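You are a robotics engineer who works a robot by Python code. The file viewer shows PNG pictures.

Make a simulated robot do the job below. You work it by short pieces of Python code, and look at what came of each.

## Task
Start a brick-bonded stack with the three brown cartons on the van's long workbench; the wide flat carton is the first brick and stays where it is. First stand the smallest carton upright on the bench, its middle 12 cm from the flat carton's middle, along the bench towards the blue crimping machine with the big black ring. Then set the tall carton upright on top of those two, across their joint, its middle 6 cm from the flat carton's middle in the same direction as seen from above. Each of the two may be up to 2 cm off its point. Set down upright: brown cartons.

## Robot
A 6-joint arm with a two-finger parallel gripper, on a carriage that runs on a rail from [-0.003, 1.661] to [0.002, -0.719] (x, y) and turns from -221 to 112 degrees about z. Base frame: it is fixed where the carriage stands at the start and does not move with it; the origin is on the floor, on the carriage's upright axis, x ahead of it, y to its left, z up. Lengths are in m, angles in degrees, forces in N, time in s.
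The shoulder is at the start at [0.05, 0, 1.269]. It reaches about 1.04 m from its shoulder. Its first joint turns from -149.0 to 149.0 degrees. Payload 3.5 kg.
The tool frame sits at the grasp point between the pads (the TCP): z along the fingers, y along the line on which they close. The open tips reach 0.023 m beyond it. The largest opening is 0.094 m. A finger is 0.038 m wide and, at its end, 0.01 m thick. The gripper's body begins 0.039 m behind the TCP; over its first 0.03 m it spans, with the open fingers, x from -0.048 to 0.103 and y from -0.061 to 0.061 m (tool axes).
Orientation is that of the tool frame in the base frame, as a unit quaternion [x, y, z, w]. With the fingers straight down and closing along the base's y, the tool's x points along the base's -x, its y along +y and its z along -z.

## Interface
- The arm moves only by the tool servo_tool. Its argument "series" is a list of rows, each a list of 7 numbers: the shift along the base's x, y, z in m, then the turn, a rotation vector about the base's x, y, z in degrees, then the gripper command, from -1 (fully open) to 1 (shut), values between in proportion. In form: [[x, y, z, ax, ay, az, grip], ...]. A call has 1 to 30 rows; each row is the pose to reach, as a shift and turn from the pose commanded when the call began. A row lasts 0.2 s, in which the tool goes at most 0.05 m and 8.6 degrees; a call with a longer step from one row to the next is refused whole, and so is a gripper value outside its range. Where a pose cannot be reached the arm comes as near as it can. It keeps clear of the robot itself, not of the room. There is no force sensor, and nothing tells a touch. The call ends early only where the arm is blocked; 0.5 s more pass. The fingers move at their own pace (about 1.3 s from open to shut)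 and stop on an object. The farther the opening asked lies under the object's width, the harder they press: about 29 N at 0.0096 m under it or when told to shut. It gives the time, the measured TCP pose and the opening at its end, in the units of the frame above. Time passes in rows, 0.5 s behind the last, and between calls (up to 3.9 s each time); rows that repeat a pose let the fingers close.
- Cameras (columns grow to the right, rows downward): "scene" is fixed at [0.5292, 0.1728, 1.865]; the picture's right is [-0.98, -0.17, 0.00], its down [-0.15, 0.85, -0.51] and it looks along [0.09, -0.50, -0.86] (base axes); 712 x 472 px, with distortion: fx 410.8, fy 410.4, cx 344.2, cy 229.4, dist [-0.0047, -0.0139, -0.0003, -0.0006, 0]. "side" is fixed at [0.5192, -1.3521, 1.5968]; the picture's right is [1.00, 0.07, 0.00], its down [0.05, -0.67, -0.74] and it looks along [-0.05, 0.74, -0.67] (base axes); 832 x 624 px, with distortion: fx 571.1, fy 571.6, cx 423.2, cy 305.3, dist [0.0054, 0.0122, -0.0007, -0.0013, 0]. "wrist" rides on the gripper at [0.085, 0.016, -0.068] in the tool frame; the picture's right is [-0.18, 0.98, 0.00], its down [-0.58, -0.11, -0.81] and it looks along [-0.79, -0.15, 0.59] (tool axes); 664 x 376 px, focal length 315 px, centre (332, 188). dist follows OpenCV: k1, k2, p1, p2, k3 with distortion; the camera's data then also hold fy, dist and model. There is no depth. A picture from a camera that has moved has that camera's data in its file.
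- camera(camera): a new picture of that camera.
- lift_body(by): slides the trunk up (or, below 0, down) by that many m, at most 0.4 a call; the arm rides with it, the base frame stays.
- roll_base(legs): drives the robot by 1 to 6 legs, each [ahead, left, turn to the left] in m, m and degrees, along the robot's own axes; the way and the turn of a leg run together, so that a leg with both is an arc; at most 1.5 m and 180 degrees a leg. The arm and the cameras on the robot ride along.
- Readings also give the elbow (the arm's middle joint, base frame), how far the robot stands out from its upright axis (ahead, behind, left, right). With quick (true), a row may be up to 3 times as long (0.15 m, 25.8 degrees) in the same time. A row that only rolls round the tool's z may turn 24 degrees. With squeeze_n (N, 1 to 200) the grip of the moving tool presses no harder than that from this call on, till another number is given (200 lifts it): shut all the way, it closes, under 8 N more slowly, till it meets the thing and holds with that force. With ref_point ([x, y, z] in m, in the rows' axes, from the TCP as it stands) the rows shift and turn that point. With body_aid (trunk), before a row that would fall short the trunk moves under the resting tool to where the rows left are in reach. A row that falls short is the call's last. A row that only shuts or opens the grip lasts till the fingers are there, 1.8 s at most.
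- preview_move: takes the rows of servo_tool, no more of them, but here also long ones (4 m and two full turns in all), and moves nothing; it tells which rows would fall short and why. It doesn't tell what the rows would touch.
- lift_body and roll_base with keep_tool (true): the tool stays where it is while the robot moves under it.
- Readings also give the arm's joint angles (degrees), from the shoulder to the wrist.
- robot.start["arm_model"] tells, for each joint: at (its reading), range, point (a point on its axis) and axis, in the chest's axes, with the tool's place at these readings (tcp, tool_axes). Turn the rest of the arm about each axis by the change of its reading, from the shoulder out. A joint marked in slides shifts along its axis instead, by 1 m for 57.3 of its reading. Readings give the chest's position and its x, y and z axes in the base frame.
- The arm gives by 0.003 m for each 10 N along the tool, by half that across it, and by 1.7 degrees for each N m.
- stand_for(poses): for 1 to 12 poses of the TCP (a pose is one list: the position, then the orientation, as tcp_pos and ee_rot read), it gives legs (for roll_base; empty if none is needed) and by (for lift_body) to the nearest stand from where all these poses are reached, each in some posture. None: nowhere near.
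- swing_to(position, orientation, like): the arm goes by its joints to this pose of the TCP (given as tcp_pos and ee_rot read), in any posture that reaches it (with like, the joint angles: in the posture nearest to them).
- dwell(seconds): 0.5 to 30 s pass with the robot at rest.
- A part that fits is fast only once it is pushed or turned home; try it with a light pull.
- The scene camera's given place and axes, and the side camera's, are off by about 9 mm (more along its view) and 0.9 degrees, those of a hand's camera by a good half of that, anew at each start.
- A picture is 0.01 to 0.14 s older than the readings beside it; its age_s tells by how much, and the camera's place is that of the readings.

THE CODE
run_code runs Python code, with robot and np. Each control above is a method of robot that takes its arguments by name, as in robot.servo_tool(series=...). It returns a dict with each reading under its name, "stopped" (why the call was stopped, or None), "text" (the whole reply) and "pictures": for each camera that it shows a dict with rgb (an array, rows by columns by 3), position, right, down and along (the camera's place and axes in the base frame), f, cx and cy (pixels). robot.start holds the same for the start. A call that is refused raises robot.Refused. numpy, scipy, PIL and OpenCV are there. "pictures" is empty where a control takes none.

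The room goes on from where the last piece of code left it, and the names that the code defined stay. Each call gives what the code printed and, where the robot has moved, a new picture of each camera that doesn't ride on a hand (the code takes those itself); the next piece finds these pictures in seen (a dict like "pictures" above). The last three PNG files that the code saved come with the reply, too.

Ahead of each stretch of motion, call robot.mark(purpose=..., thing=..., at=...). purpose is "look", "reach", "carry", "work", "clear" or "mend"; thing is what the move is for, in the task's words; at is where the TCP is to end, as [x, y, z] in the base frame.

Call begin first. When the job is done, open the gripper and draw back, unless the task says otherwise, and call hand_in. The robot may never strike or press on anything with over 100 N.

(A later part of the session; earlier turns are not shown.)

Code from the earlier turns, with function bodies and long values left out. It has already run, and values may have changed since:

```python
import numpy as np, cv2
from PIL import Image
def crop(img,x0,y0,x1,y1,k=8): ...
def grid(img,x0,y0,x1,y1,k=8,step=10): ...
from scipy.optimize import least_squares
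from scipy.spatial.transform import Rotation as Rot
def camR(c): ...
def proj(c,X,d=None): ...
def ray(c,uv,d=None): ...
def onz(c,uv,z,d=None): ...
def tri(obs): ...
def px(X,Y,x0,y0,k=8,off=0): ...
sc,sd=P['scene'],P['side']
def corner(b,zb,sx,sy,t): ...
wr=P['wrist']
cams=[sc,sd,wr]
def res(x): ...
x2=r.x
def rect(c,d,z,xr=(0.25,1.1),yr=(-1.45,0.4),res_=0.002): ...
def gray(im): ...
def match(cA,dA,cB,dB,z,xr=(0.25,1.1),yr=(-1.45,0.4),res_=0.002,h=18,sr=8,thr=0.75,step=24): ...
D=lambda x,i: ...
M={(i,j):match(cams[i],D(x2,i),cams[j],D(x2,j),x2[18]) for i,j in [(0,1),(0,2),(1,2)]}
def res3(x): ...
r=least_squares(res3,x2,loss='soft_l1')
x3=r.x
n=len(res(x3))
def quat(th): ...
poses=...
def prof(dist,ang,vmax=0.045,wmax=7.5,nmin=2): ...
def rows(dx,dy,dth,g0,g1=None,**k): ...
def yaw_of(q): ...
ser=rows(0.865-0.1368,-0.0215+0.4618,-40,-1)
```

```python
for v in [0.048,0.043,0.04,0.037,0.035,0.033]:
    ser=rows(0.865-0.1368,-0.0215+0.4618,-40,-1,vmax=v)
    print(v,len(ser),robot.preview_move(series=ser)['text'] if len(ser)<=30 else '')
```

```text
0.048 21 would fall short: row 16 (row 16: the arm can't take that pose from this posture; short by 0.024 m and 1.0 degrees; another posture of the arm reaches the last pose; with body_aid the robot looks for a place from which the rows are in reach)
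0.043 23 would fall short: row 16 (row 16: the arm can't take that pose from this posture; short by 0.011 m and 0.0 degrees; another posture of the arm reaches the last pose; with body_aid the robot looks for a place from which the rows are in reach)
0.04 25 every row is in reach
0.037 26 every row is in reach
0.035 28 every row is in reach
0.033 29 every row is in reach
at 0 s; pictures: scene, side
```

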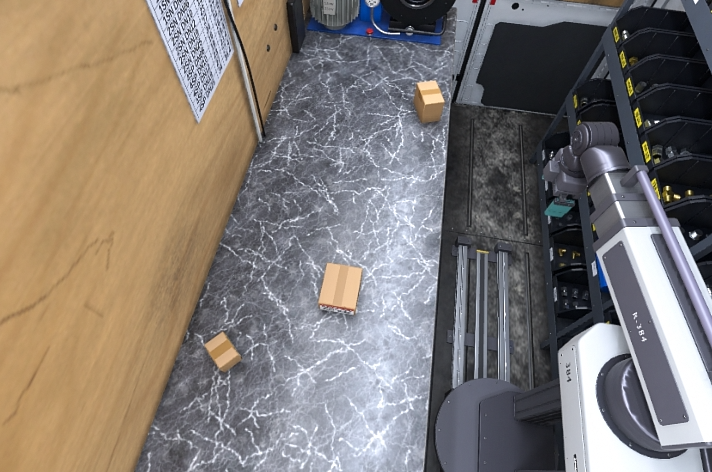

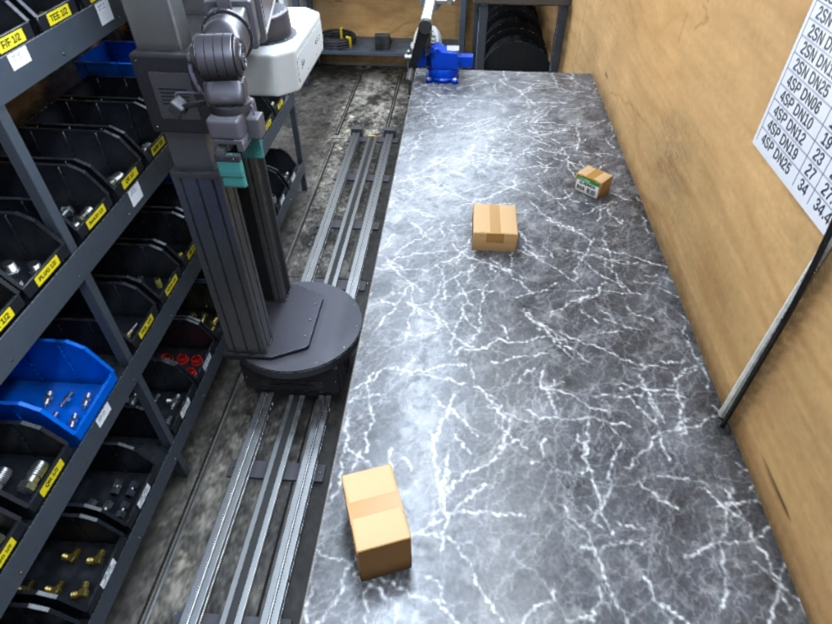

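```python
def tri2(obs_,x):
    f=lambda X: np.concatenate([(proj(cams[i],X,D(x,i))[0]-np.array(uv)) for i,uv in obs_])
    r=least_squares(f,[0.5,-0.2,0.9]); return r.x, np.abs(r.fun).max()
print(tri2([(0,(198,122)),(1,(754,141))],x3))
print(tri2([(0,(233,52)),(1,(826,233))],x3))
print(onz(sc,[(137,465),(200,301),(258,145)],0.8,D(x3,0)))
print(onz(sd,[(594,74),(650,225),(720,410)],0.8,D(x3,1)))
print(onz(sc,[(424,465),(437,280),(449,110)],0.8,D(x3,0)))
print(onz(sd,[(412,90),(370,290),(305,600)],0.8,D(x3,1)))
Image.fromarray(crop(sd['rgb'],130,0,340,200,5)).save('a.png')
```

```text
(array([ 0.9876, -0.4622,  1.1619]), np.float64(0.5806339882337568))
(array([ 0.9858, -0.7205,  1.1648]), np.float64(0.9116168676837333))
[[ 0.9843  0.2557  0.8   ]
 [ 0.9796 -0.1457  0.8   ]
 [ 0.9812 -0.7172  0.8   ]]
[[ 0.9951  0.7948  0.8   ]
 [ 0.9856 -0.1698  0.8   ]
 [ 0.9816 -0.7221  0.8   ]]
[[ 0.3412  0.1377  0.8   ]
 [ 0.3432 -0.3244  0.8   ]
 [ 0.3445 -1.0034  0.8   ]]
[[ 0.3445  0.5982  0.8   ]
 [ 0.3438 -0.4564  0.8   ]
 [ 0.3444 -1.0737  0.8   ]]
at 0 s; pictures: a.png
```

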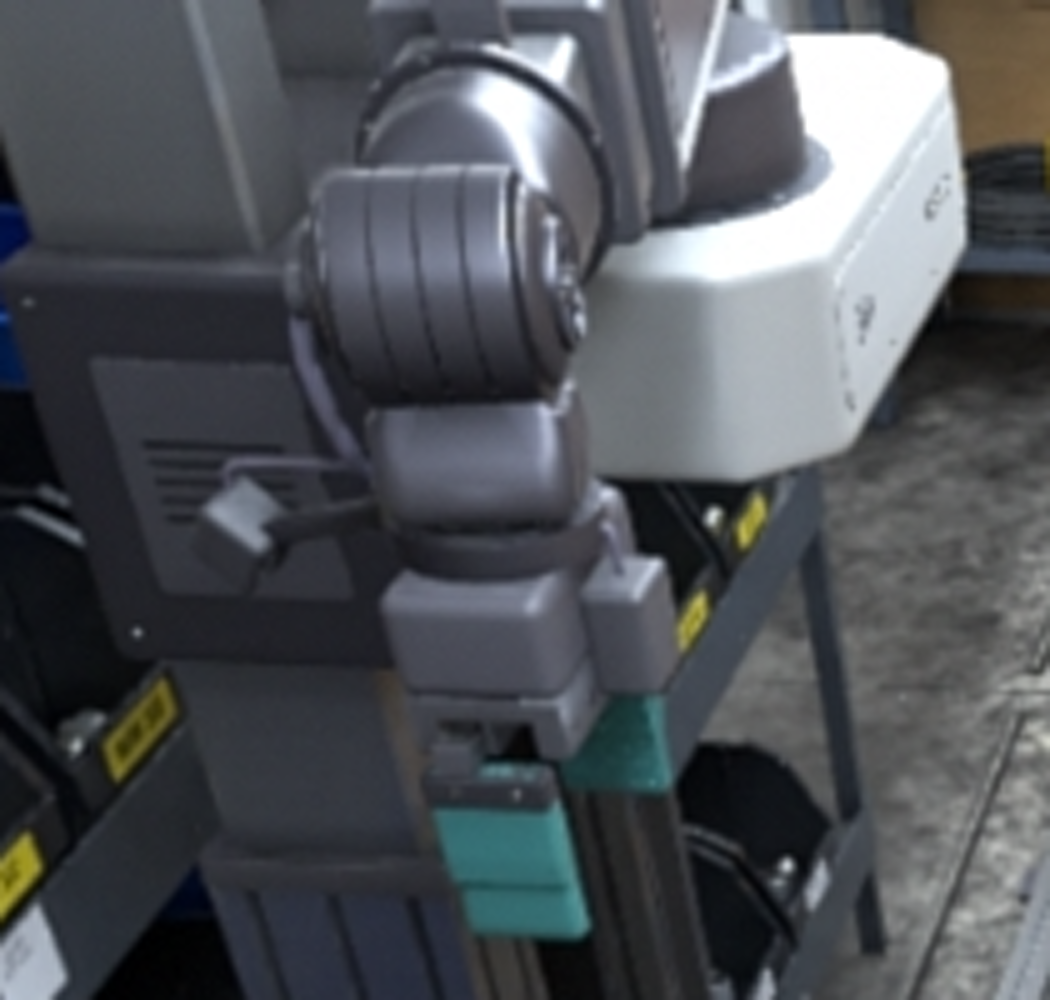

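```python
def show(r):
    print({k:r[k] for k in ['t','tcp_pos','ee_rot','finger_gap','joint angles','robot x, y, heading','stopped'] if k in r},'yaw',round(yaw_of(r['ee_rot']),2))
robot.mark(purpose='reach',thing='smallest carton',at=[0.865,-0.0215,0.829])
r1=robot.lift_body(by=-0.175); show(r1)
p=r1['tcp_pos']
ser=rows(0.865-p[0],-0.0215-p[1],-40-yaw_of(r1['ee_rot']),-1,vmax=0.037)
pv=robot.preview_move(series=ser)['text']; print(pv)
if r1['stopped'] is None and 'every row' in pv:
    r2=robot.servo_tool(series=ser); show(r2); print(r2['text'])
    w1=robot.camera(camera='wrist')['pictures']['wrist']
    Image.fromarray(cv2.resize(w1['rgb'],None,fx=2,fy=2,interpolation=cv2.INTER_CUBIC)).save('a.png')
```

```text
{'t': 2.3, 'tcp_pos': [0.1363, -0.4613, 0.9209], 'ee_rot': [0.0, 1.0, 0.001, 0.0], 'finger_gap': 0.0939, 'joint angles': [79.4, 0.0, 2.0, 2.0, 0.0, -90.0, -79.4], 'robot x, y, heading': [-0.0008, 0.0022, 0.1], 'stopped': None} yaw 0.0
every row is in reach
{'t': 8.2, 'tcp_pos': [0.8648, -0.0218, 0.9212], 'ee_rot': [0.342, 0.94, -0.001, -0.002], 'finger_gap': 0.0939, 'joint angles': [1.5, 0.0, 11.9, 11.9, -0.1, -90.2, 38.5], 'robot x, y, heading': [-0.0008, 0.0022, 0.1], 'stopped': None} yaw -39.99
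t: 8.2
tcp_pos: [0.8648, -0.0218, 0.9212]
ee_rot: [0.342, 0.94, -0.001, -0.002]
finger_gap: 0.0939
joint angles: [1.5, 0.0, 11.9, 11.9, -0.1, -90.2, 38.5]
elbow: [0.7651, -0.0175, 1.0947]
joints allow a turn about the tool's z of: [130.0, -210.0]
trunk travel left (down, up): [-0.619, 0.351]
robot x, y, heading: [-0.0008, 0.0022, 0.1]
stands out: [0.92, 0.218, 1.871, 0.93]
chest position: [-0.0004, 0.0008, 1.0924]
chest axes: [[1.0, 0.0, 0.0001], [0.0, 1.0, 0.0], [-0.0001, 0.0, 1.0]]
at 8 s; pictures: scene, side, a.png
```

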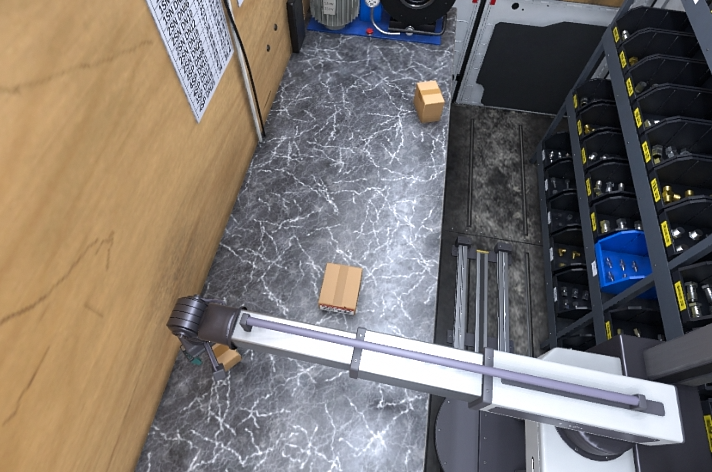

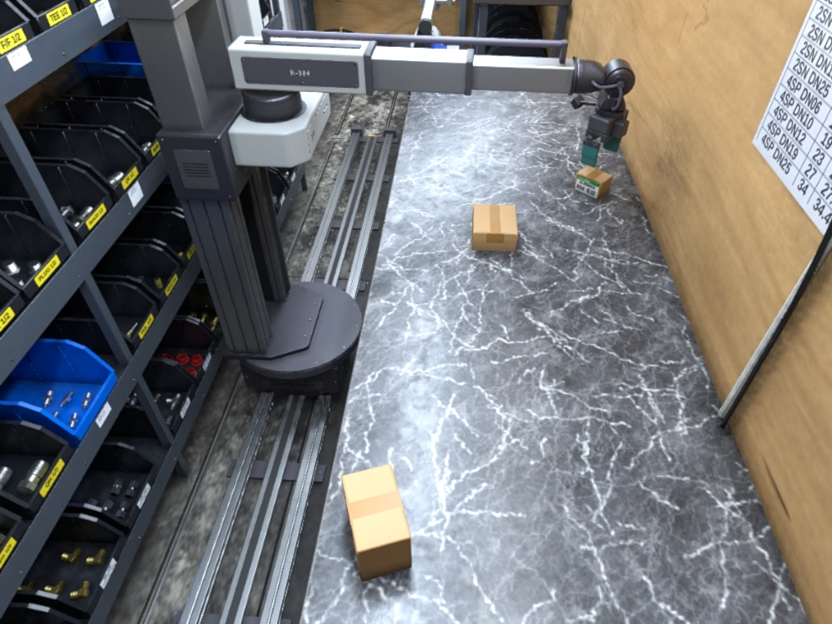

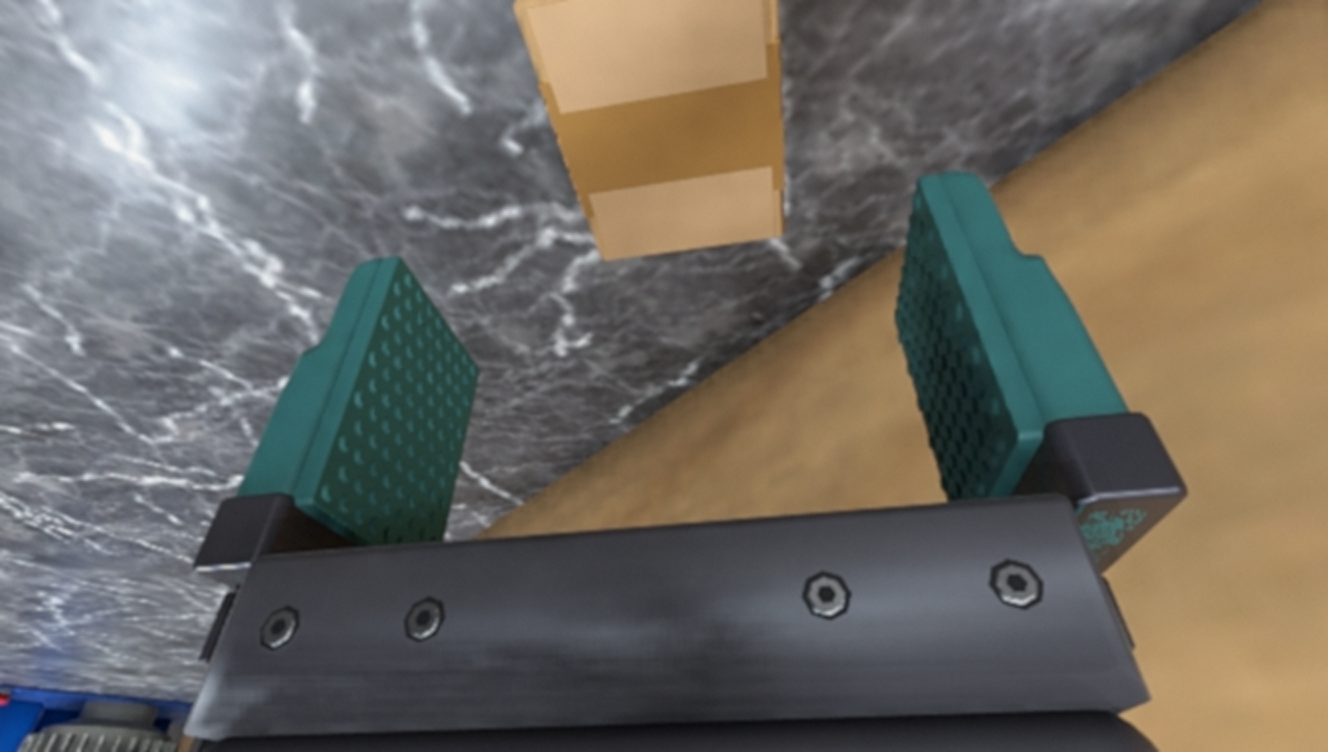

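```python
R0=camR(wr)
def Dw(x,c):
    d=x[31:37]; Q=camR(c).T@R0
    return np.r_[Q@d[:3],Q@d[3:]]
def draw(c,d,x,k=2,boxes=None):
    im=cv2.resize(c['rgb'],None,fx=k,fy=k,interpolation=cv2.INTER_CUBIC).copy()
    for b,zb in (boxes or [(x[i*6:i*6+6],x[18]) for i in range(3)]):
        q=[(1,1),(1,-1),(-1,-1),(-1,1)]
        for i in range(4):
            for A,B in [((*q[i],1),(*q[(i+1)%4],1)),((*q[i],0),(*q[(i+1)%4],0)),((*q[i],0),(*q[i],1))]:
                XX=np.array([corner(b,zb,*A),corner(b,zb,*B)])
                if ((XX-c['position'])@np.array(c['along'])).min()<0.02: continue
                u=(proj(c,XX,d)+0.5)*k-0.5
                cv2.line(im,tuple(np.round(u[0]*16).astype(int)),tuple(np.round(u[1]*16).astype(int)),(255,0,0),1,cv2.LINE_AA,4)
    return im
Image.fromarray(draw(w1,Dw(x3,w1),x3)).save('a.png')
print(onz(w1,[(603/2-.25,261/2-.25),(783/2-.25,236/2-.25),(515/2-.25,3/2)],0.848,Dw(x3,w1)))
print([corner(x3[6:12],x3[18],a,b,1) for a,b in [(1,-1),(1,1),(-1,-1)]])
M1=match(sc,D(x3,0),w1,Dw(x3,w1),0.8,xr=(0.65,1.05),yr=(-0.45,0.1),res_=0.001,h=20,sr=12,thr=0.6,step=12)
M2=match(sd,D(x3,1),w1,Dw(x3,w1),0.8,xr=(0.65,1.05),yr=(-0.45,0.1),res_=0.001,h=20,sr=12,thr=0.6,step=12)
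print(len(M1),len(M2))
if len(M1): print(np.median(onz(sc,M1[:,:2],0.8,D(x3,0))-onz(w1,M1[:,2:],0.8,Dw(x3,w1)),0))
if len(M2): print(np.median(onz(sd,M2[:,:2],0.8,D(x3,1))-onz(w1,M2[:,2:],0.8,Dw(x3,w1)),0))
```

```text
[[ 0.8754 -0.0634  0.848 ]
 [ 0.9102 -0.0221  0.848 ]
 [ 0.8193 -0.015   0.848 ]]
[array([ 0.8756, -0.0649,  0.848 ]), array([ 0.9099, -0.024 ,  0.848 ]), array([ 0.82  , -0.0182,  0.848 ])]
352 326
[ 0.0008 -0.0035  0.    ]
[ 0.0008 -0.0038  0.    ]
at 8 s; pictures: a.png
```

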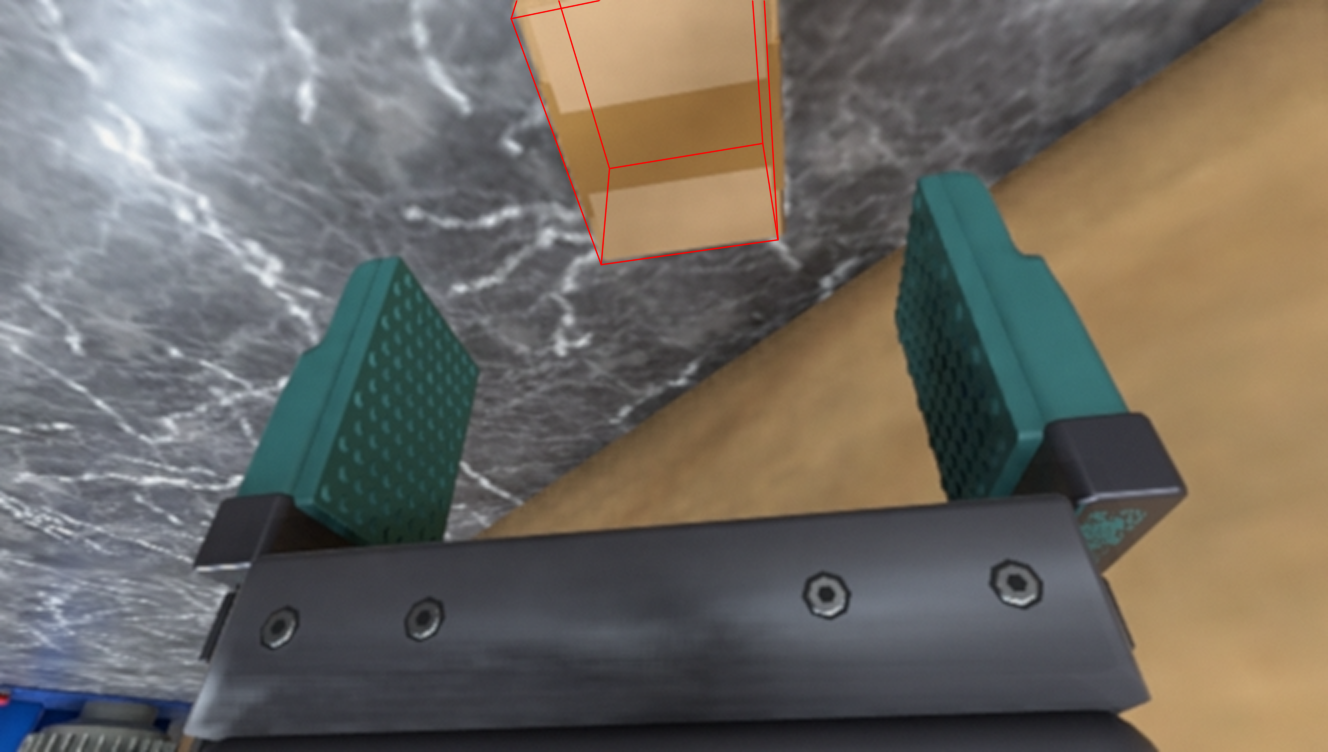

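```python
def toolpt(r,v): return np.array(r['tcp_pos'])+Rot.from_quat(r['ee_rot']).apply(v)
h2=lambda a,b:(a/2-.25,b/2-.25)
wobs=[(w1,1,1,-1,1,h2(603,261)),(w1,1,1,1,1,h2(783,236))]
wfix=[(w1,toolpt(r2,v),h2(*uv)) for v,uv in [((0.019,-0.047,0.023),(400,256)),((-0.019,-0.047,0.023),(479,372)),((0.019,0.047,0.023),(920,175)),((-0.019,0.047,0.023),(896,313))]]
for c,X,uv in wfix: print(proj(c,X,Dw(x3,c))[0],proj(c,X)[0],uv)
WM=[(0,w1,M1[::4]),(1,w1,M2[::4])]
def res4(x):
    r=[res3(x)]
    for c,bi,a,b,t,uv in wobs: r.append((proj(c,corner(x[bi*6:bi*6+6],x[18],a,b,t),Dw(x,c))[0]-uv)/0.7)
    for c,X,uv in wfix: r.append((proj(c,X,Dw(x,c))[0]-uv)/2.5)
    for i,c,m in WM: r.append(((proj(cams[i],onz(c,m[:,2:],x[18],Dw(x,c)),D(x,i))-m[:,:2])/0.6).ravel())
    return np.concatenate(r)
def rep(r):
    x=r.x
    for i in range(3): print(x[i*6:i*6+2],np.degrees(x[i*6+2]),x[i*6+3:i*6+6])
    print(x[18],x[19:25],x[25:31],x[31:]); print(np.sqrt(np.diag(np.linalg.inv(r.jac.T@r.jac))))
r=least_squares(res4,x3,loss='soft_l1'); x4=r.x; rep(r)
n=len(res3(x4)); print(r.fun[n:n+12], r.fun[n+12:].std()*0.6)
```

```text
[201.9431 127.5386] [195.888  113.0781] (199.75, 127.75)
[242.3851 185.2609] [238.9579 175.6186] (239.25, 185.75)
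[454.9577  88.7852] [460.6786  71.2418] (459.75, 87.25)
[444.2081 160.7671] [448.1464 149.9088] (447.75, 156.25)
[ 0.6055 -0.2397] 0.4563789878486843 [0.0986 0.1179 0.0492]
[ 0.8645 -0.0192] -39.9667700436849 [0.0733 0.0536 0.0491]
[ 0.4303 -0.9824] 20.519498507783084 [0.0683 0.1083 0.0888]
0.7993133676908525 [-0.0098  0.001   0.0093  0.01    0.0026  0.0076] [-0.0007 -0.0007 -0.009  -0.0012 -0.0039 -0.0006] [-0.0058  0.0001 -0.0003  0.004   0.0024  0.003 ]
[0.0007 0.0009 0.0059 0.0008 0.0011 0.0007 0.0008 0.0008 0.0081 0.0009 0.0006 0.0007 0.0006 0.0006 0.004  0.0005 0.0007 0.0004 0.0008 0.0013 0.0009
 0.0012 0.0005 0.0008 0.0008 0.0011 0.0005 0.0011 0.0004 0.0006 0.0008 0.0007 0.0008 0.0008 0.0004 0.0005 0.0007]
[ 0.0834 -0.3245 -0.1319 -0.429   0.7874 -0.6629  1.1603 -0.523  -1.3734  0.161  -1.1218  1.5828] 0.23318452838853185
at 8 s; pictures: none, as the robot has not moved
```

```python
robot.mark(purpose='reach',thing='smallest carton',at=[0.865,-0.0215,0.831])
r3=robot.lift_body(by=-0.089); show(r3)
if r3['stopped'] is None:
    r4=robot.servo_tool(series=[[0,0,0,0,0,0,1]],squeeze_n=20); show(r4)
w2=robot.camera(camera='wrist')['pictures']['wrist']
Image.fromarray(draw(w2,Dw(x4,w2),x4)).save('a.png')
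```

```text
{'t': 9.8, 'tcp_pos': [0.8643, -0.0213, 0.8326], 'ee_rot': [0.342, 0.94, -0.001, -0.002], 'finger_gap': 0.0939, 'joint angles': [1.5, 0.0, 11.9, 11.9, -0.1, -90.2, 38.5], 'robot x, y, heading': [-0.0008, 0.0022, 0.1], 'stopped': None} yaw -39.99
{'t': 12.2, 'tcp_pos': [0.8643, -0.0212, 0.8326], 'ee_rot': [0.342, 0.94, -0.001, -0.002], 'finger_gap': 0.0552, 'joint angles': [1.5, 0.0, 11.9, 11.9, -0.1, -90.1, 38.5], 'robot x, y, heading': [-0.0008, 0.0022, 0.1], 'stopped': None} yaw -39.99
at 12 s; pictures: scene, side, a.png
```

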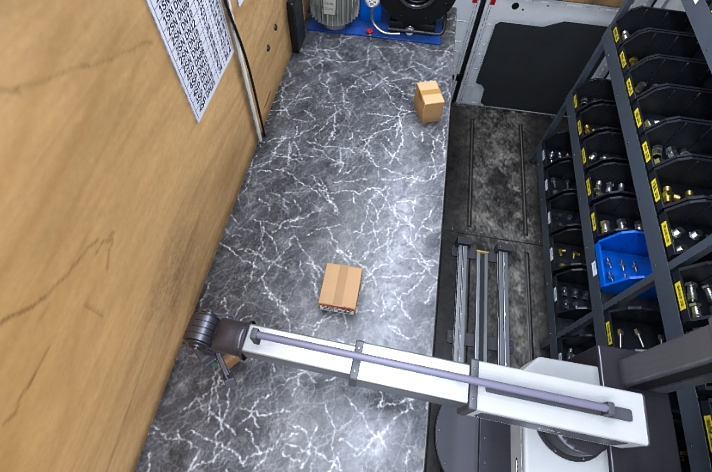

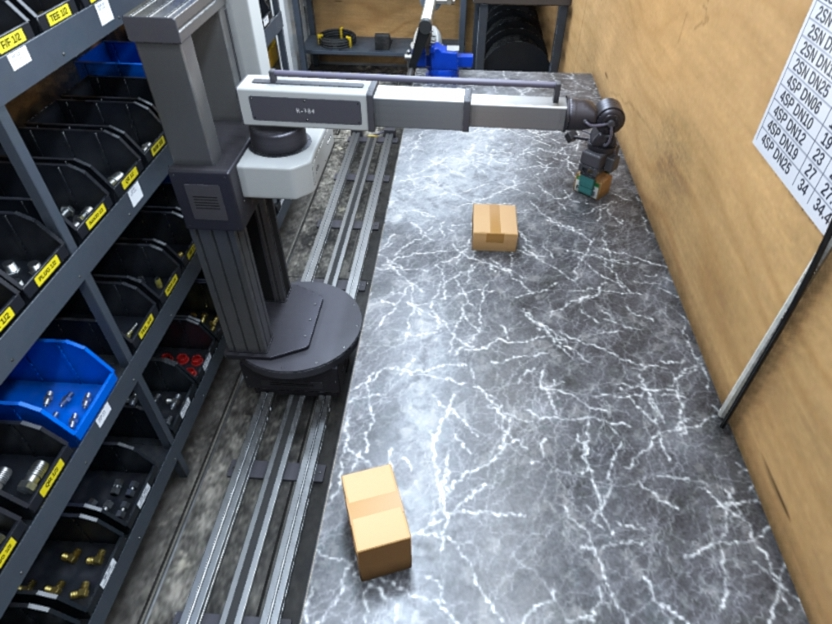

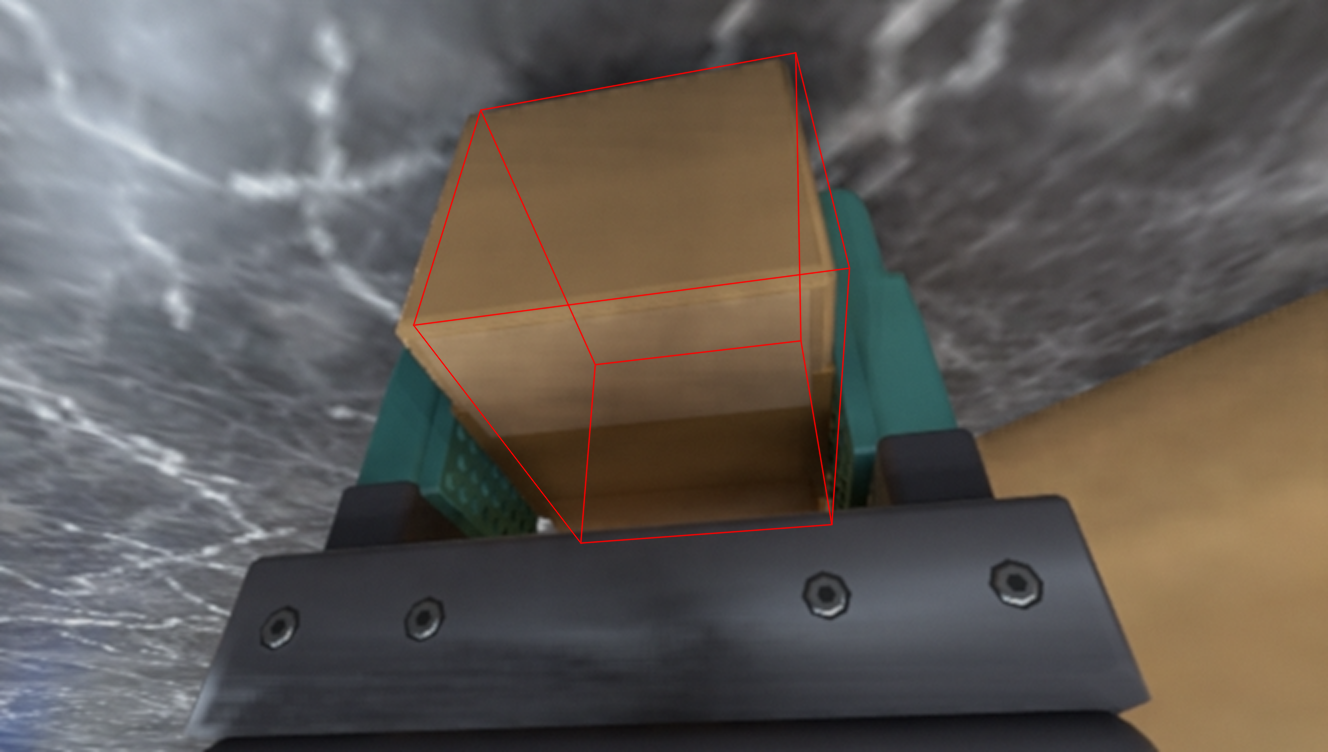

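```python
tgt=np.array([0.6057,-0.361])
robot.mark(purpose='carry',thing='smallest carton',at=[0.6057,-0.361,0.8326])
r5=robot.lift_body(by=0.08); show(r5)
p=r5['tcp_pos']
for v in [0.04,0.037,0.034,0.03]:
    ser=rows(tgt[0]-p[0],tgt[1]-p[1],-89.8-yaw_of(r5['ee_rot']),1,vmax=v)
    pv=robot.preview_move(series=ser)['text']; print(v,len(ser),pv)
    if 'every row' in pv: break
if r5['stopped'] is None and 'every row' in pv and r5['finger_gap']>0.05:
    r6=robot.servo_tool(series=ser); show(r6)
    w3=robot.camera(camera='wrist')['pictures']['wrist']
    Image.fromarray(draw(w3,Dw(x4,w3),x4)).save('a.png')
```

```text
{'t': 14.3, 'tcp_pos': [0.8645, -0.0224, 0.9133], 'ee_rot': [0.342, 0.94, -0.001, -0.002], 'finger_gap': 0.0297, 'joint angles': [1.5, 0.0, 11.9, 11.9, -0.1, -90.2, 38.5], 'robot x, y, heading': [-0.0008, 0.0022, 0.1], 'stopped': None} yaw -39.99
0.04 14 every row is in reach
at 15 s; pictures: scene, side
```

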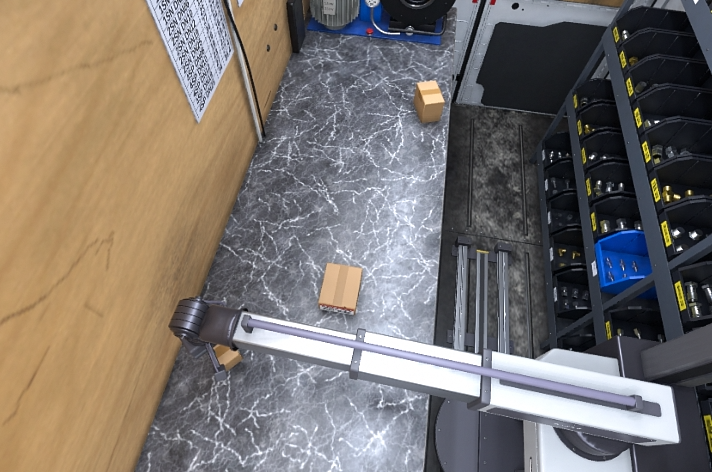

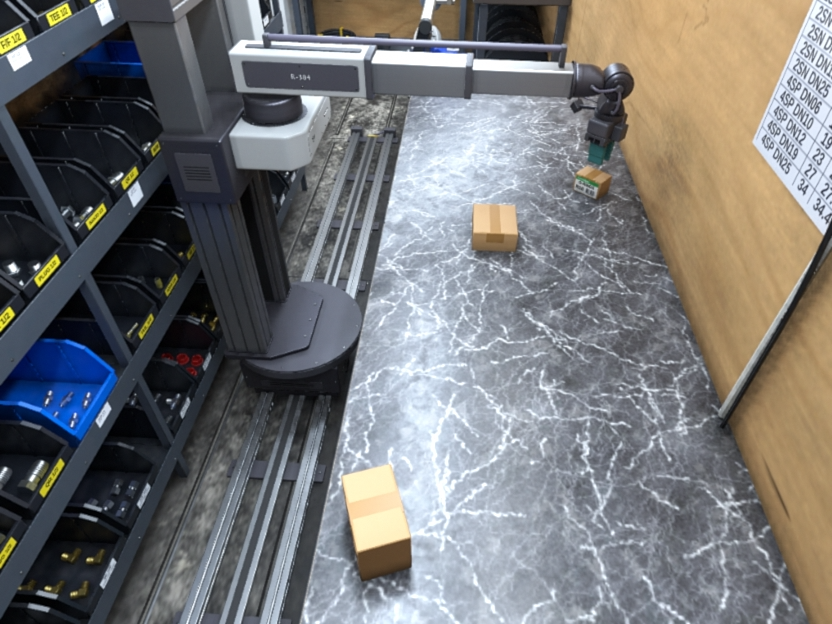

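```python
rc=robot.camera(camera='wrist'); print(rc['text'])
w3=rc['pictures']['wrist']
Image.fromarray(draw(w3,Dw(x4,w3),x4)).save('a.png')
Image.fromarray(np.hstack([grid(sd['rgb'],558,128,638,208),grid(seen['side']['rgb'],558,128,638,208)])).save('b.png')
Image.fromarray(cv2.resize(w2['rgb'][0:300,150:520],None,fx=4,fy=4,interpolation=cv2.INTER_CUBIC)).save('c.png')
print(r4['text']); print(r5['text'])
```

```text
taken
t: 12.2
tcp_pos: [0.8643, -0.0212, 0.8326]
ee_rot: [0.342, 0.94, -0.001, -0.002]
finger_gap: 0.0552
joint angles: [1.5, 0.0, 11.9, 11.9, -0.1, -90.1, 38.5]
elbow: [0.7644, -0.0226, 1.0037]
joints allow a turn about the tool's z of: [130.0, -210.0]
trunk travel left (down, up): [-0.53, 0.44]
robot x, y, heading: [-0.0008, 0.0022, 0.1]
stands out: [0.917, 0.219, 1.871, 0.93]
chest position: [-0.0013, 0.0002, 1.004]
chest axes: [[1.0, 0.0, 0.0], [0.0, 1.0, 0.0], [0.0, 0.0, 1.0]]
t: 14.3
tcp_pos: [0.8645, -0.0224, 0.9133]
ee_rot: [0.342, 0.94, -0.001, -0.002]
finger_gap: 0.0297
joint angles: [1.5, 0.0, 11.9, 11.9, -0.1, -90.2, 38.5]
elbow: [0.7649, -0.019, 1.0859]
trunk travel left (down, up): [-0.61, 0.36]
robot x, y, heading: [-0.0008, 0.0022, 0.1]
stands out: [0.917, 0.218, 1.871, 0.93]
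chest position: [-0.0004, -0.0002, 1.0847]
chest axes: [[1.0, 0.0, 0.0], [0.0, 1.0, 0.0], [0.0, 0.0, 1.0]]
at 15 s; pictures: a.png, b.png, c.png
```

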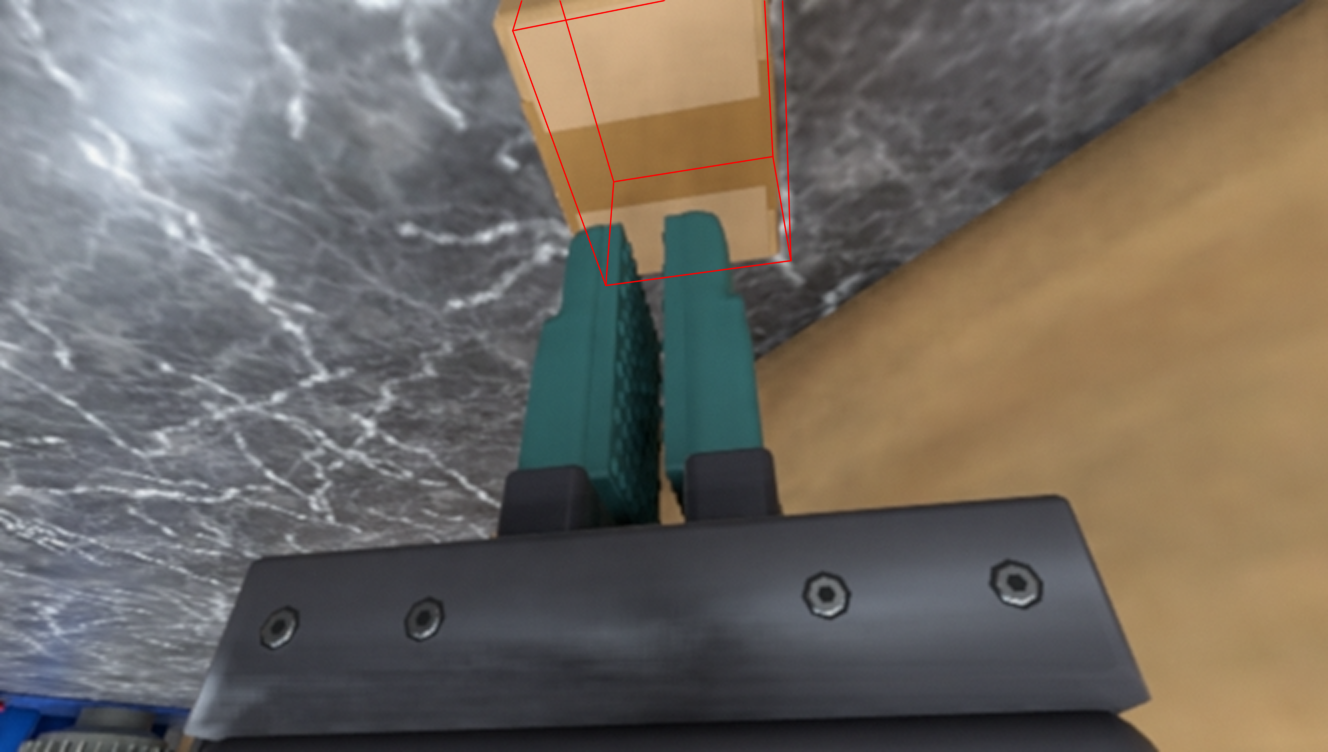

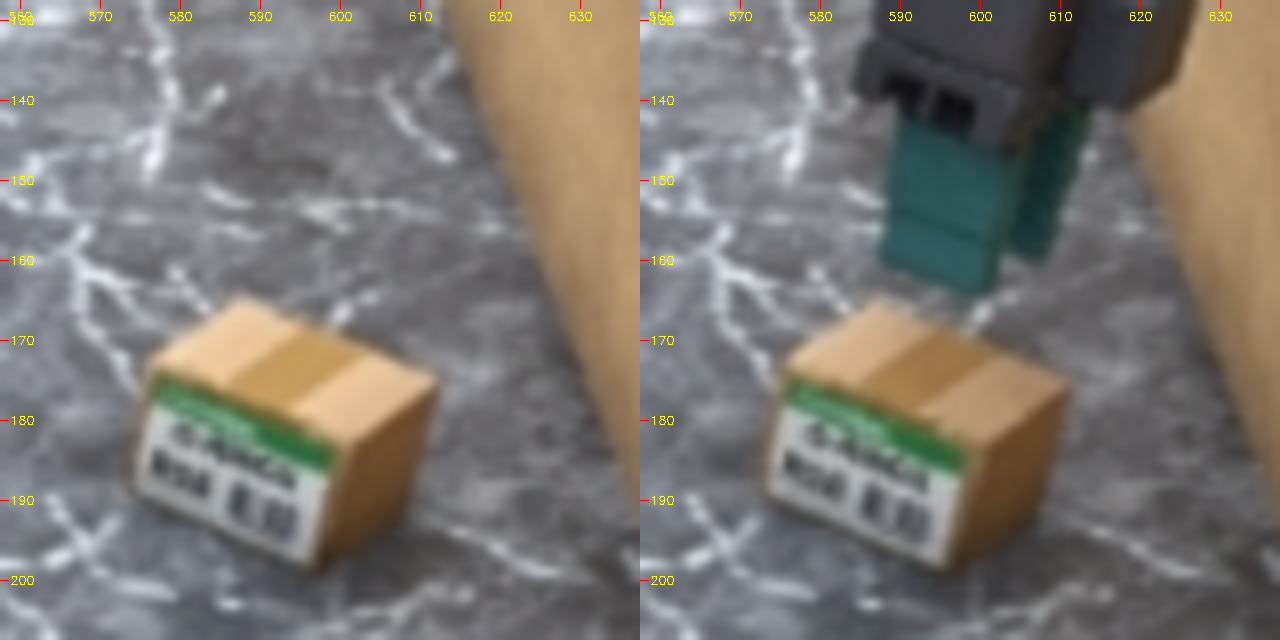

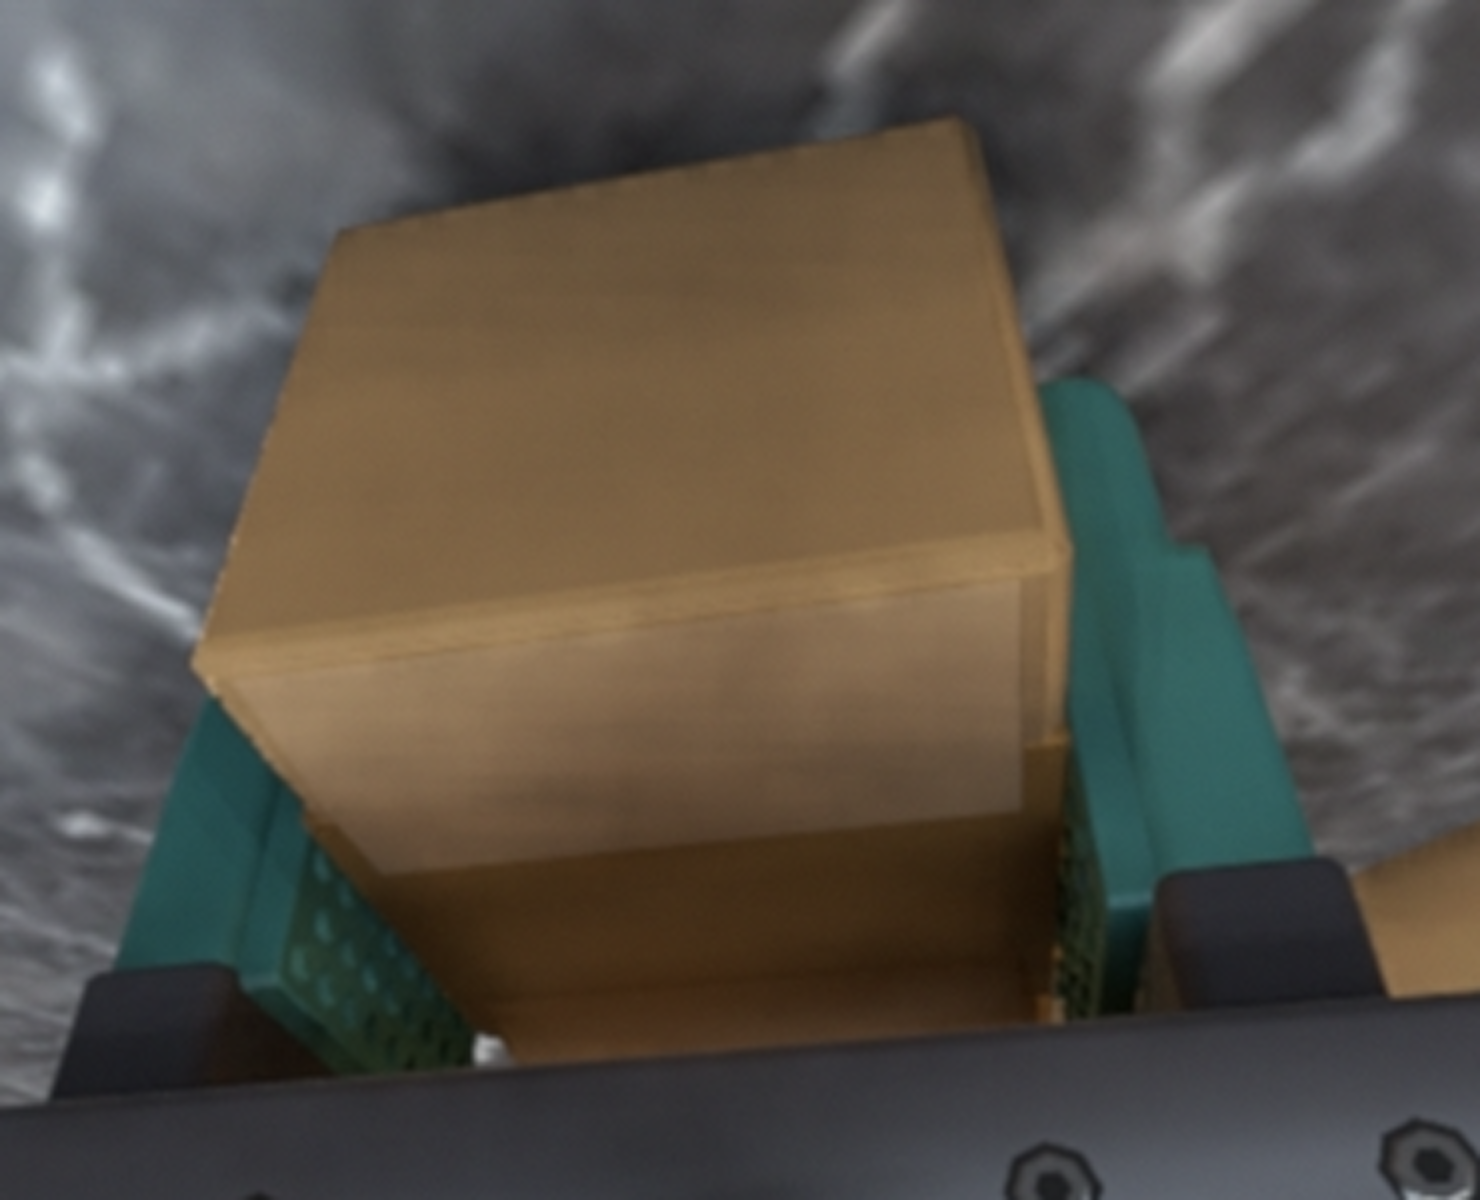

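```python
c4=lambda a,b:((a+0.5)/4-0.5+150,(b+0.5)/4-0.5)
d2=Dw(x4,w2)
Rt=Rot.from_quat(r4['ee_rot']); Tt=np.array(r4['tcp_pos'])
totool=lambda X: Rt.inv().apply(X-Tt)
for z in (0.8475,0.8485,0.8495):
    print('top',z,totool(onz(w2,[c4(192,660),c4(1073,546),c4(520,1062),c4(1062,1015)],z,d2)))
print('bottom',totool(onz(w2,[c4(338,233),c4(962,118)],0.7993,d2)))
# finger inner top corners lie on the plane x_tool=0.019
def onx(c,uv,d,Rt,Tt,xv):
    p,v=ray(c,uv,d); p=Rt.inv().apply(p-Tt); v=Rt.inv().apply(v); t=(xv-p[0])/v[:,0]; return p+v*t[:,None]
print('fingers held',onx(w2,[c4(280,985),c4(1108,905),c4(305,815),c4(1075,750)],d2,Rt,Tt,0.019))
print('fingers open',onx(w1,[h2(312,503),h2(1018,437),h2(400,262),h2(920,180)],Dw(x4,w1),Rot.from_quat(r2['ee_rot']),np.array(r2['tcp_pos']),0.019))
Rt3=Rot.from_quat(r5['ee_rot']); T3=np.array(r5['tcp_pos'])
print('now',Rt3.inv().apply(onz(w3,[h2(494,22),h2(779,256),h2(577,232),h2(766,5)],0.8485,Dw(x4,w3))-T3))
# label of the cartons, rectified
def face(c,d,b,zb,A,B,n=400):
    p0=corner(b,zb,*A,1); p1=corner(b,zb,*B,1); L=np.linalg.norm(p1-p0); H=b[5]
    u,v=np.meshgrid(np.linspace(0,1,int(L/H*n)),np.linspace(0,1,n))
    G=p0+u[...,None]*(p1-p0)+v[...,None]*np.array([0,0,-H])
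    uv=proj(c,G.reshape(-1,3),d).astype(np.float32).reshape(*u.shape,2)
    return cv2.remap(c['rgb'],uv[...,0],uv[...,1],cv2.INTER_CUBIC)
Image.fromarray(face(sd,D(x4,1),x4[6:12],x4[18],(-1,-1),(1,-1),200)).save('a.png')
```

```text
top 0.8475 [[ 0.0363 -0.0287 -0.0147]
 [ 0.0363  0.0272 -0.0149]
 [-0.0306 -0.0283 -0.0149]
 [-0.0293  0.0283 -0.0151]]
top 0.8485 [[ 0.0374 -0.0278 -0.0157]
 [ 0.0373  0.027  -0.0159]
 [-0.0283 -0.0275 -0.0159]
 [-0.027   0.0281 -0.0161]]
top 0.8495 [[ 0.0384 -0.027  -0.0167]
 [ 0.0384  0.0268 -0.0169]
 [-0.026  -0.0267 -0.0169]
 [-0.0247  0.0279 -0.0171]]
bottom [[ 0.0368 -0.0275  0.0335]
 [ 0.037   0.0263  0.0333]]
fingers held [[ 0.019  -0.0279 -0.0296]
 [ 0.019   0.0276 -0.0293]
 [ 0.019  -0.029  -0.0154]
 [ 0.019   0.0275 -0.0172]]
fingers open [[ 0.019  -0.0478 -0.0289]
 [ 0.019   0.0475 -0.0286]
 [ 0.019  -0.0471  0.0205]
 [ 0.019   0.0478  0.0216]]
now [[ 0.0407 -0.0271  0.065 ]
 [-0.0326  0.0264  0.0646]
 [-0.0141 -0.0265  0.0648]
 [ 0.034   0.0263  0.0648]]
at 15 s; pictures: a.png
```

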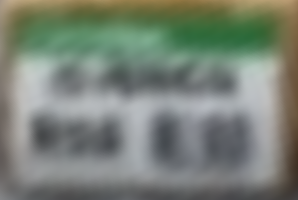

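```python
robot.mark(purpose='mend',thing='smallest carton',at=[0.8615,-0.020,0.830])
sh=Rt3.apply([0.004,-0.0003,0])
r6=robot.servo_tool(series=[[float(sh[0]),float(sh[1]),0,0,0,0,-1]]*5,squeeze_n=200); show(r6)
if r6['finger_gap']>0.085:
    r7=robot.lift_body(by=round(0.830-r6['tcp_pos'][2],4)); show(r7)
    if r7['stopped'] is None:
        r8=robot.servo_tool(series=[[0,0,0,0,0,0,1]]); show(r8)
w4=robot.camera(camera='wrist')['pictures']['wrist']
Image.fromarray(cv2.resize(w4['rgb'][0:300,150:520],None,fx=4,fy=4,interpolation=cv2.INTER_CUBIC)).save('c.png')
```

```text
{'t': 16.6, 'tcp_pos': [0.8612, -0.0203, 0.9121], 'ee_rot': [0.342, 0.94, 0.0, -0.001], 'finger_gap': 0.0933, 'joint angles': [1.4, 0.0, 11.8, 11.8, -0.1, -90.1, 38.6], 'robot x, y, heading': [-0.0008, 0.0022, 0.1], 'stopped': None} yaw -39.99
{'t': 18.1, 'tcp_pos': [0.8616, -0.0193, 0.8312], 'ee_rot': [0.342, 0.94, -0.001, -0.001], 'finger_gap': 0.0933, 'joint angles': [1.4, 0.0, 11.8, 11.8, -0.1, -90.1, 38.6], 'robot x, y, heading': [-0.0008, 0.0022, 0.1], 'stopped': None} yaw -39.99
{'t': 19.9, 'tcp_pos': [0.8615, -0.0193, 0.8312], 'ee_rot': [0.342, 0.94, 0.0, -0.001], 'finger_gap': 0.0546, 'joint angles': [1.4, 0.0, 11.8, 11.8, -0.1, -90.1, 38.6], 'robot x, y, heading': [-0.0008, 0.0022, 0.1], 'stopped': None} yaw -39.99
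at 20 s; pictures: scene, side, c.png
```

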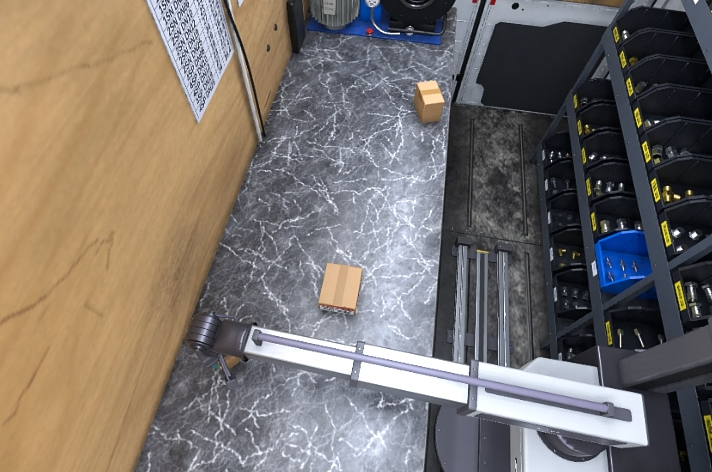

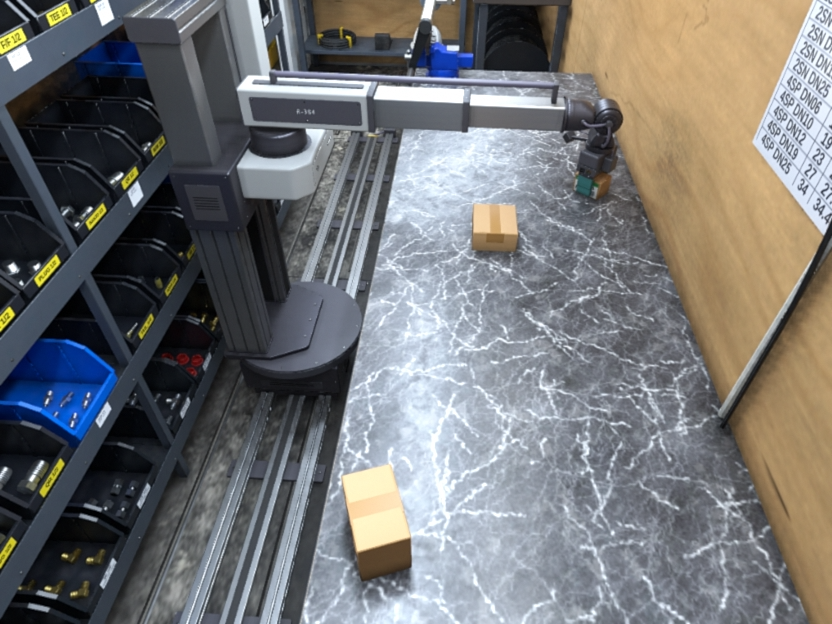

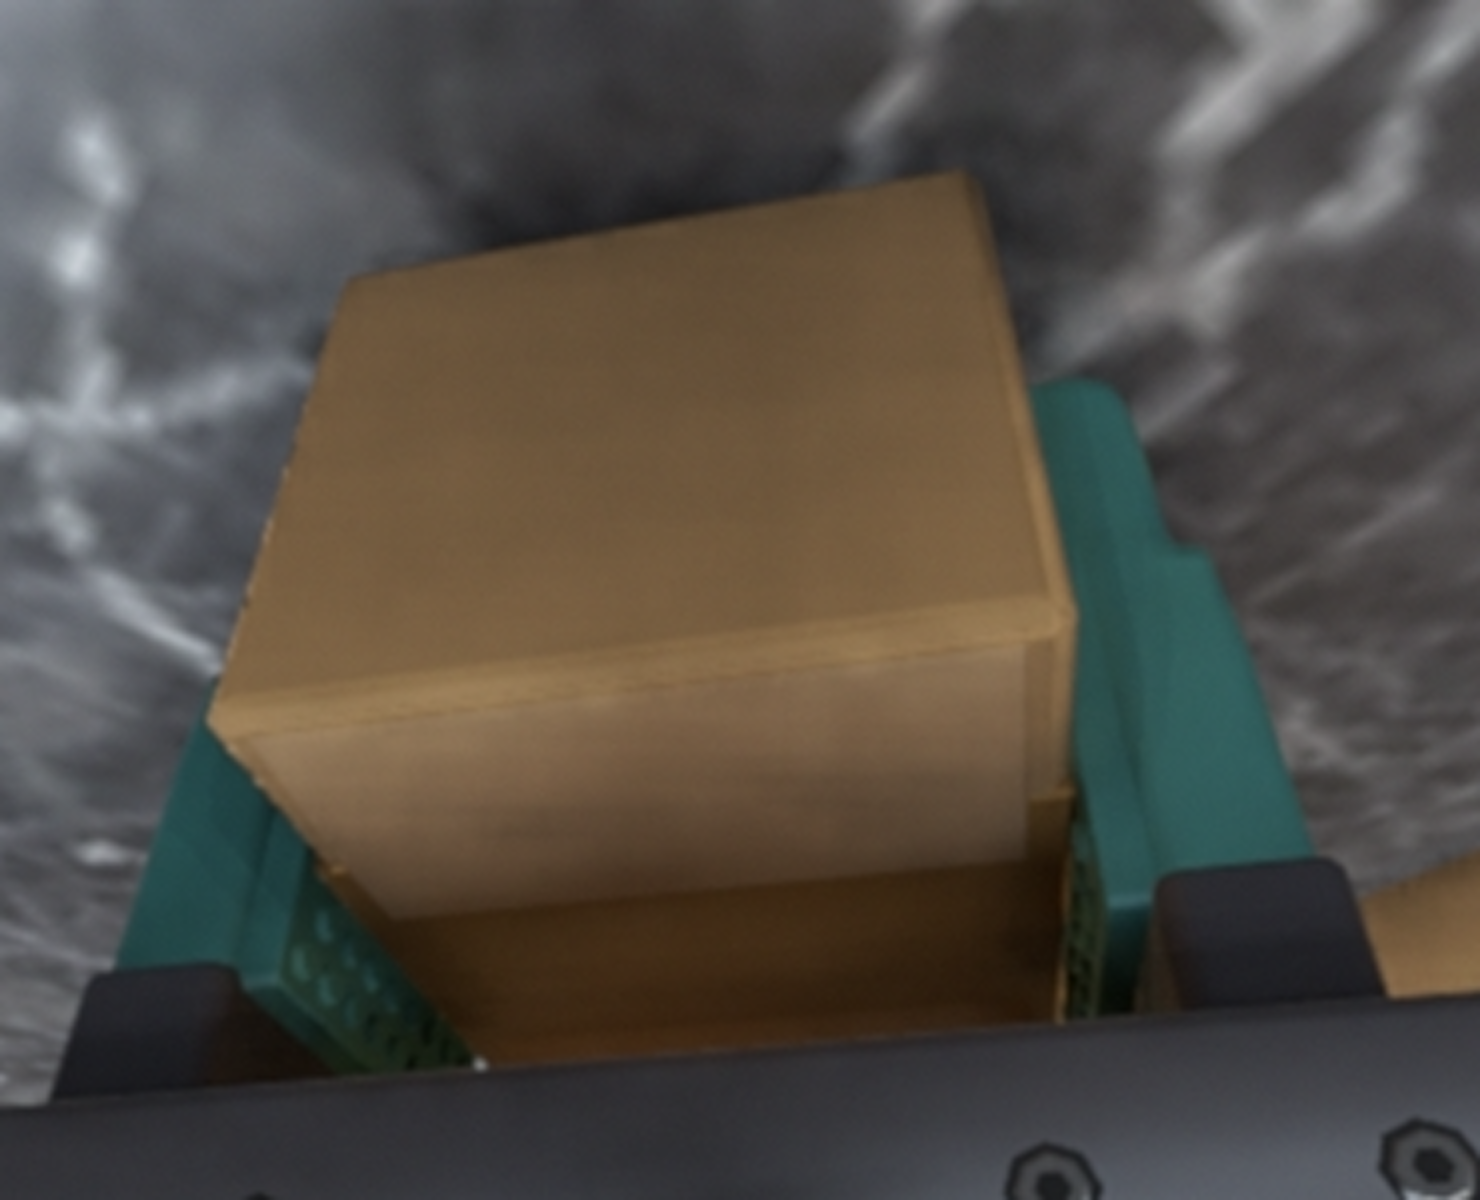

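```python
robot.mark(purpose='carry',thing='smallest carton',at=[0.6057,-0.360,0.8312])
r9=robot.lift_body(by=0.025); show(r9)
w5=robot.camera(camera='wrist')['pictures']['wrist']
Image.fromarray(cv2.resize(w5['rgb'][0:300,150:520],None,fx=4,fy=4,interpolation=cv2.INTER_CUBIC)).save('c.png')
```

```text
{'t': 20.8, 'tcp_pos': [0.8612, -0.0188, 0.8565], 'ee_rot': [0.342, 0.94, 0.0, -0.002], 'finger_gap': 0.0546, 'joint angles': [1.4, 0.0, 11.8, 11.8, -0.1, -90.1, 38.6], 'robot x, y, heading': [-0.0008, 0.0022, 0.1], 'stopped': None} yaw -39.99
at 21 s; pictures: scene, side, c.png
```

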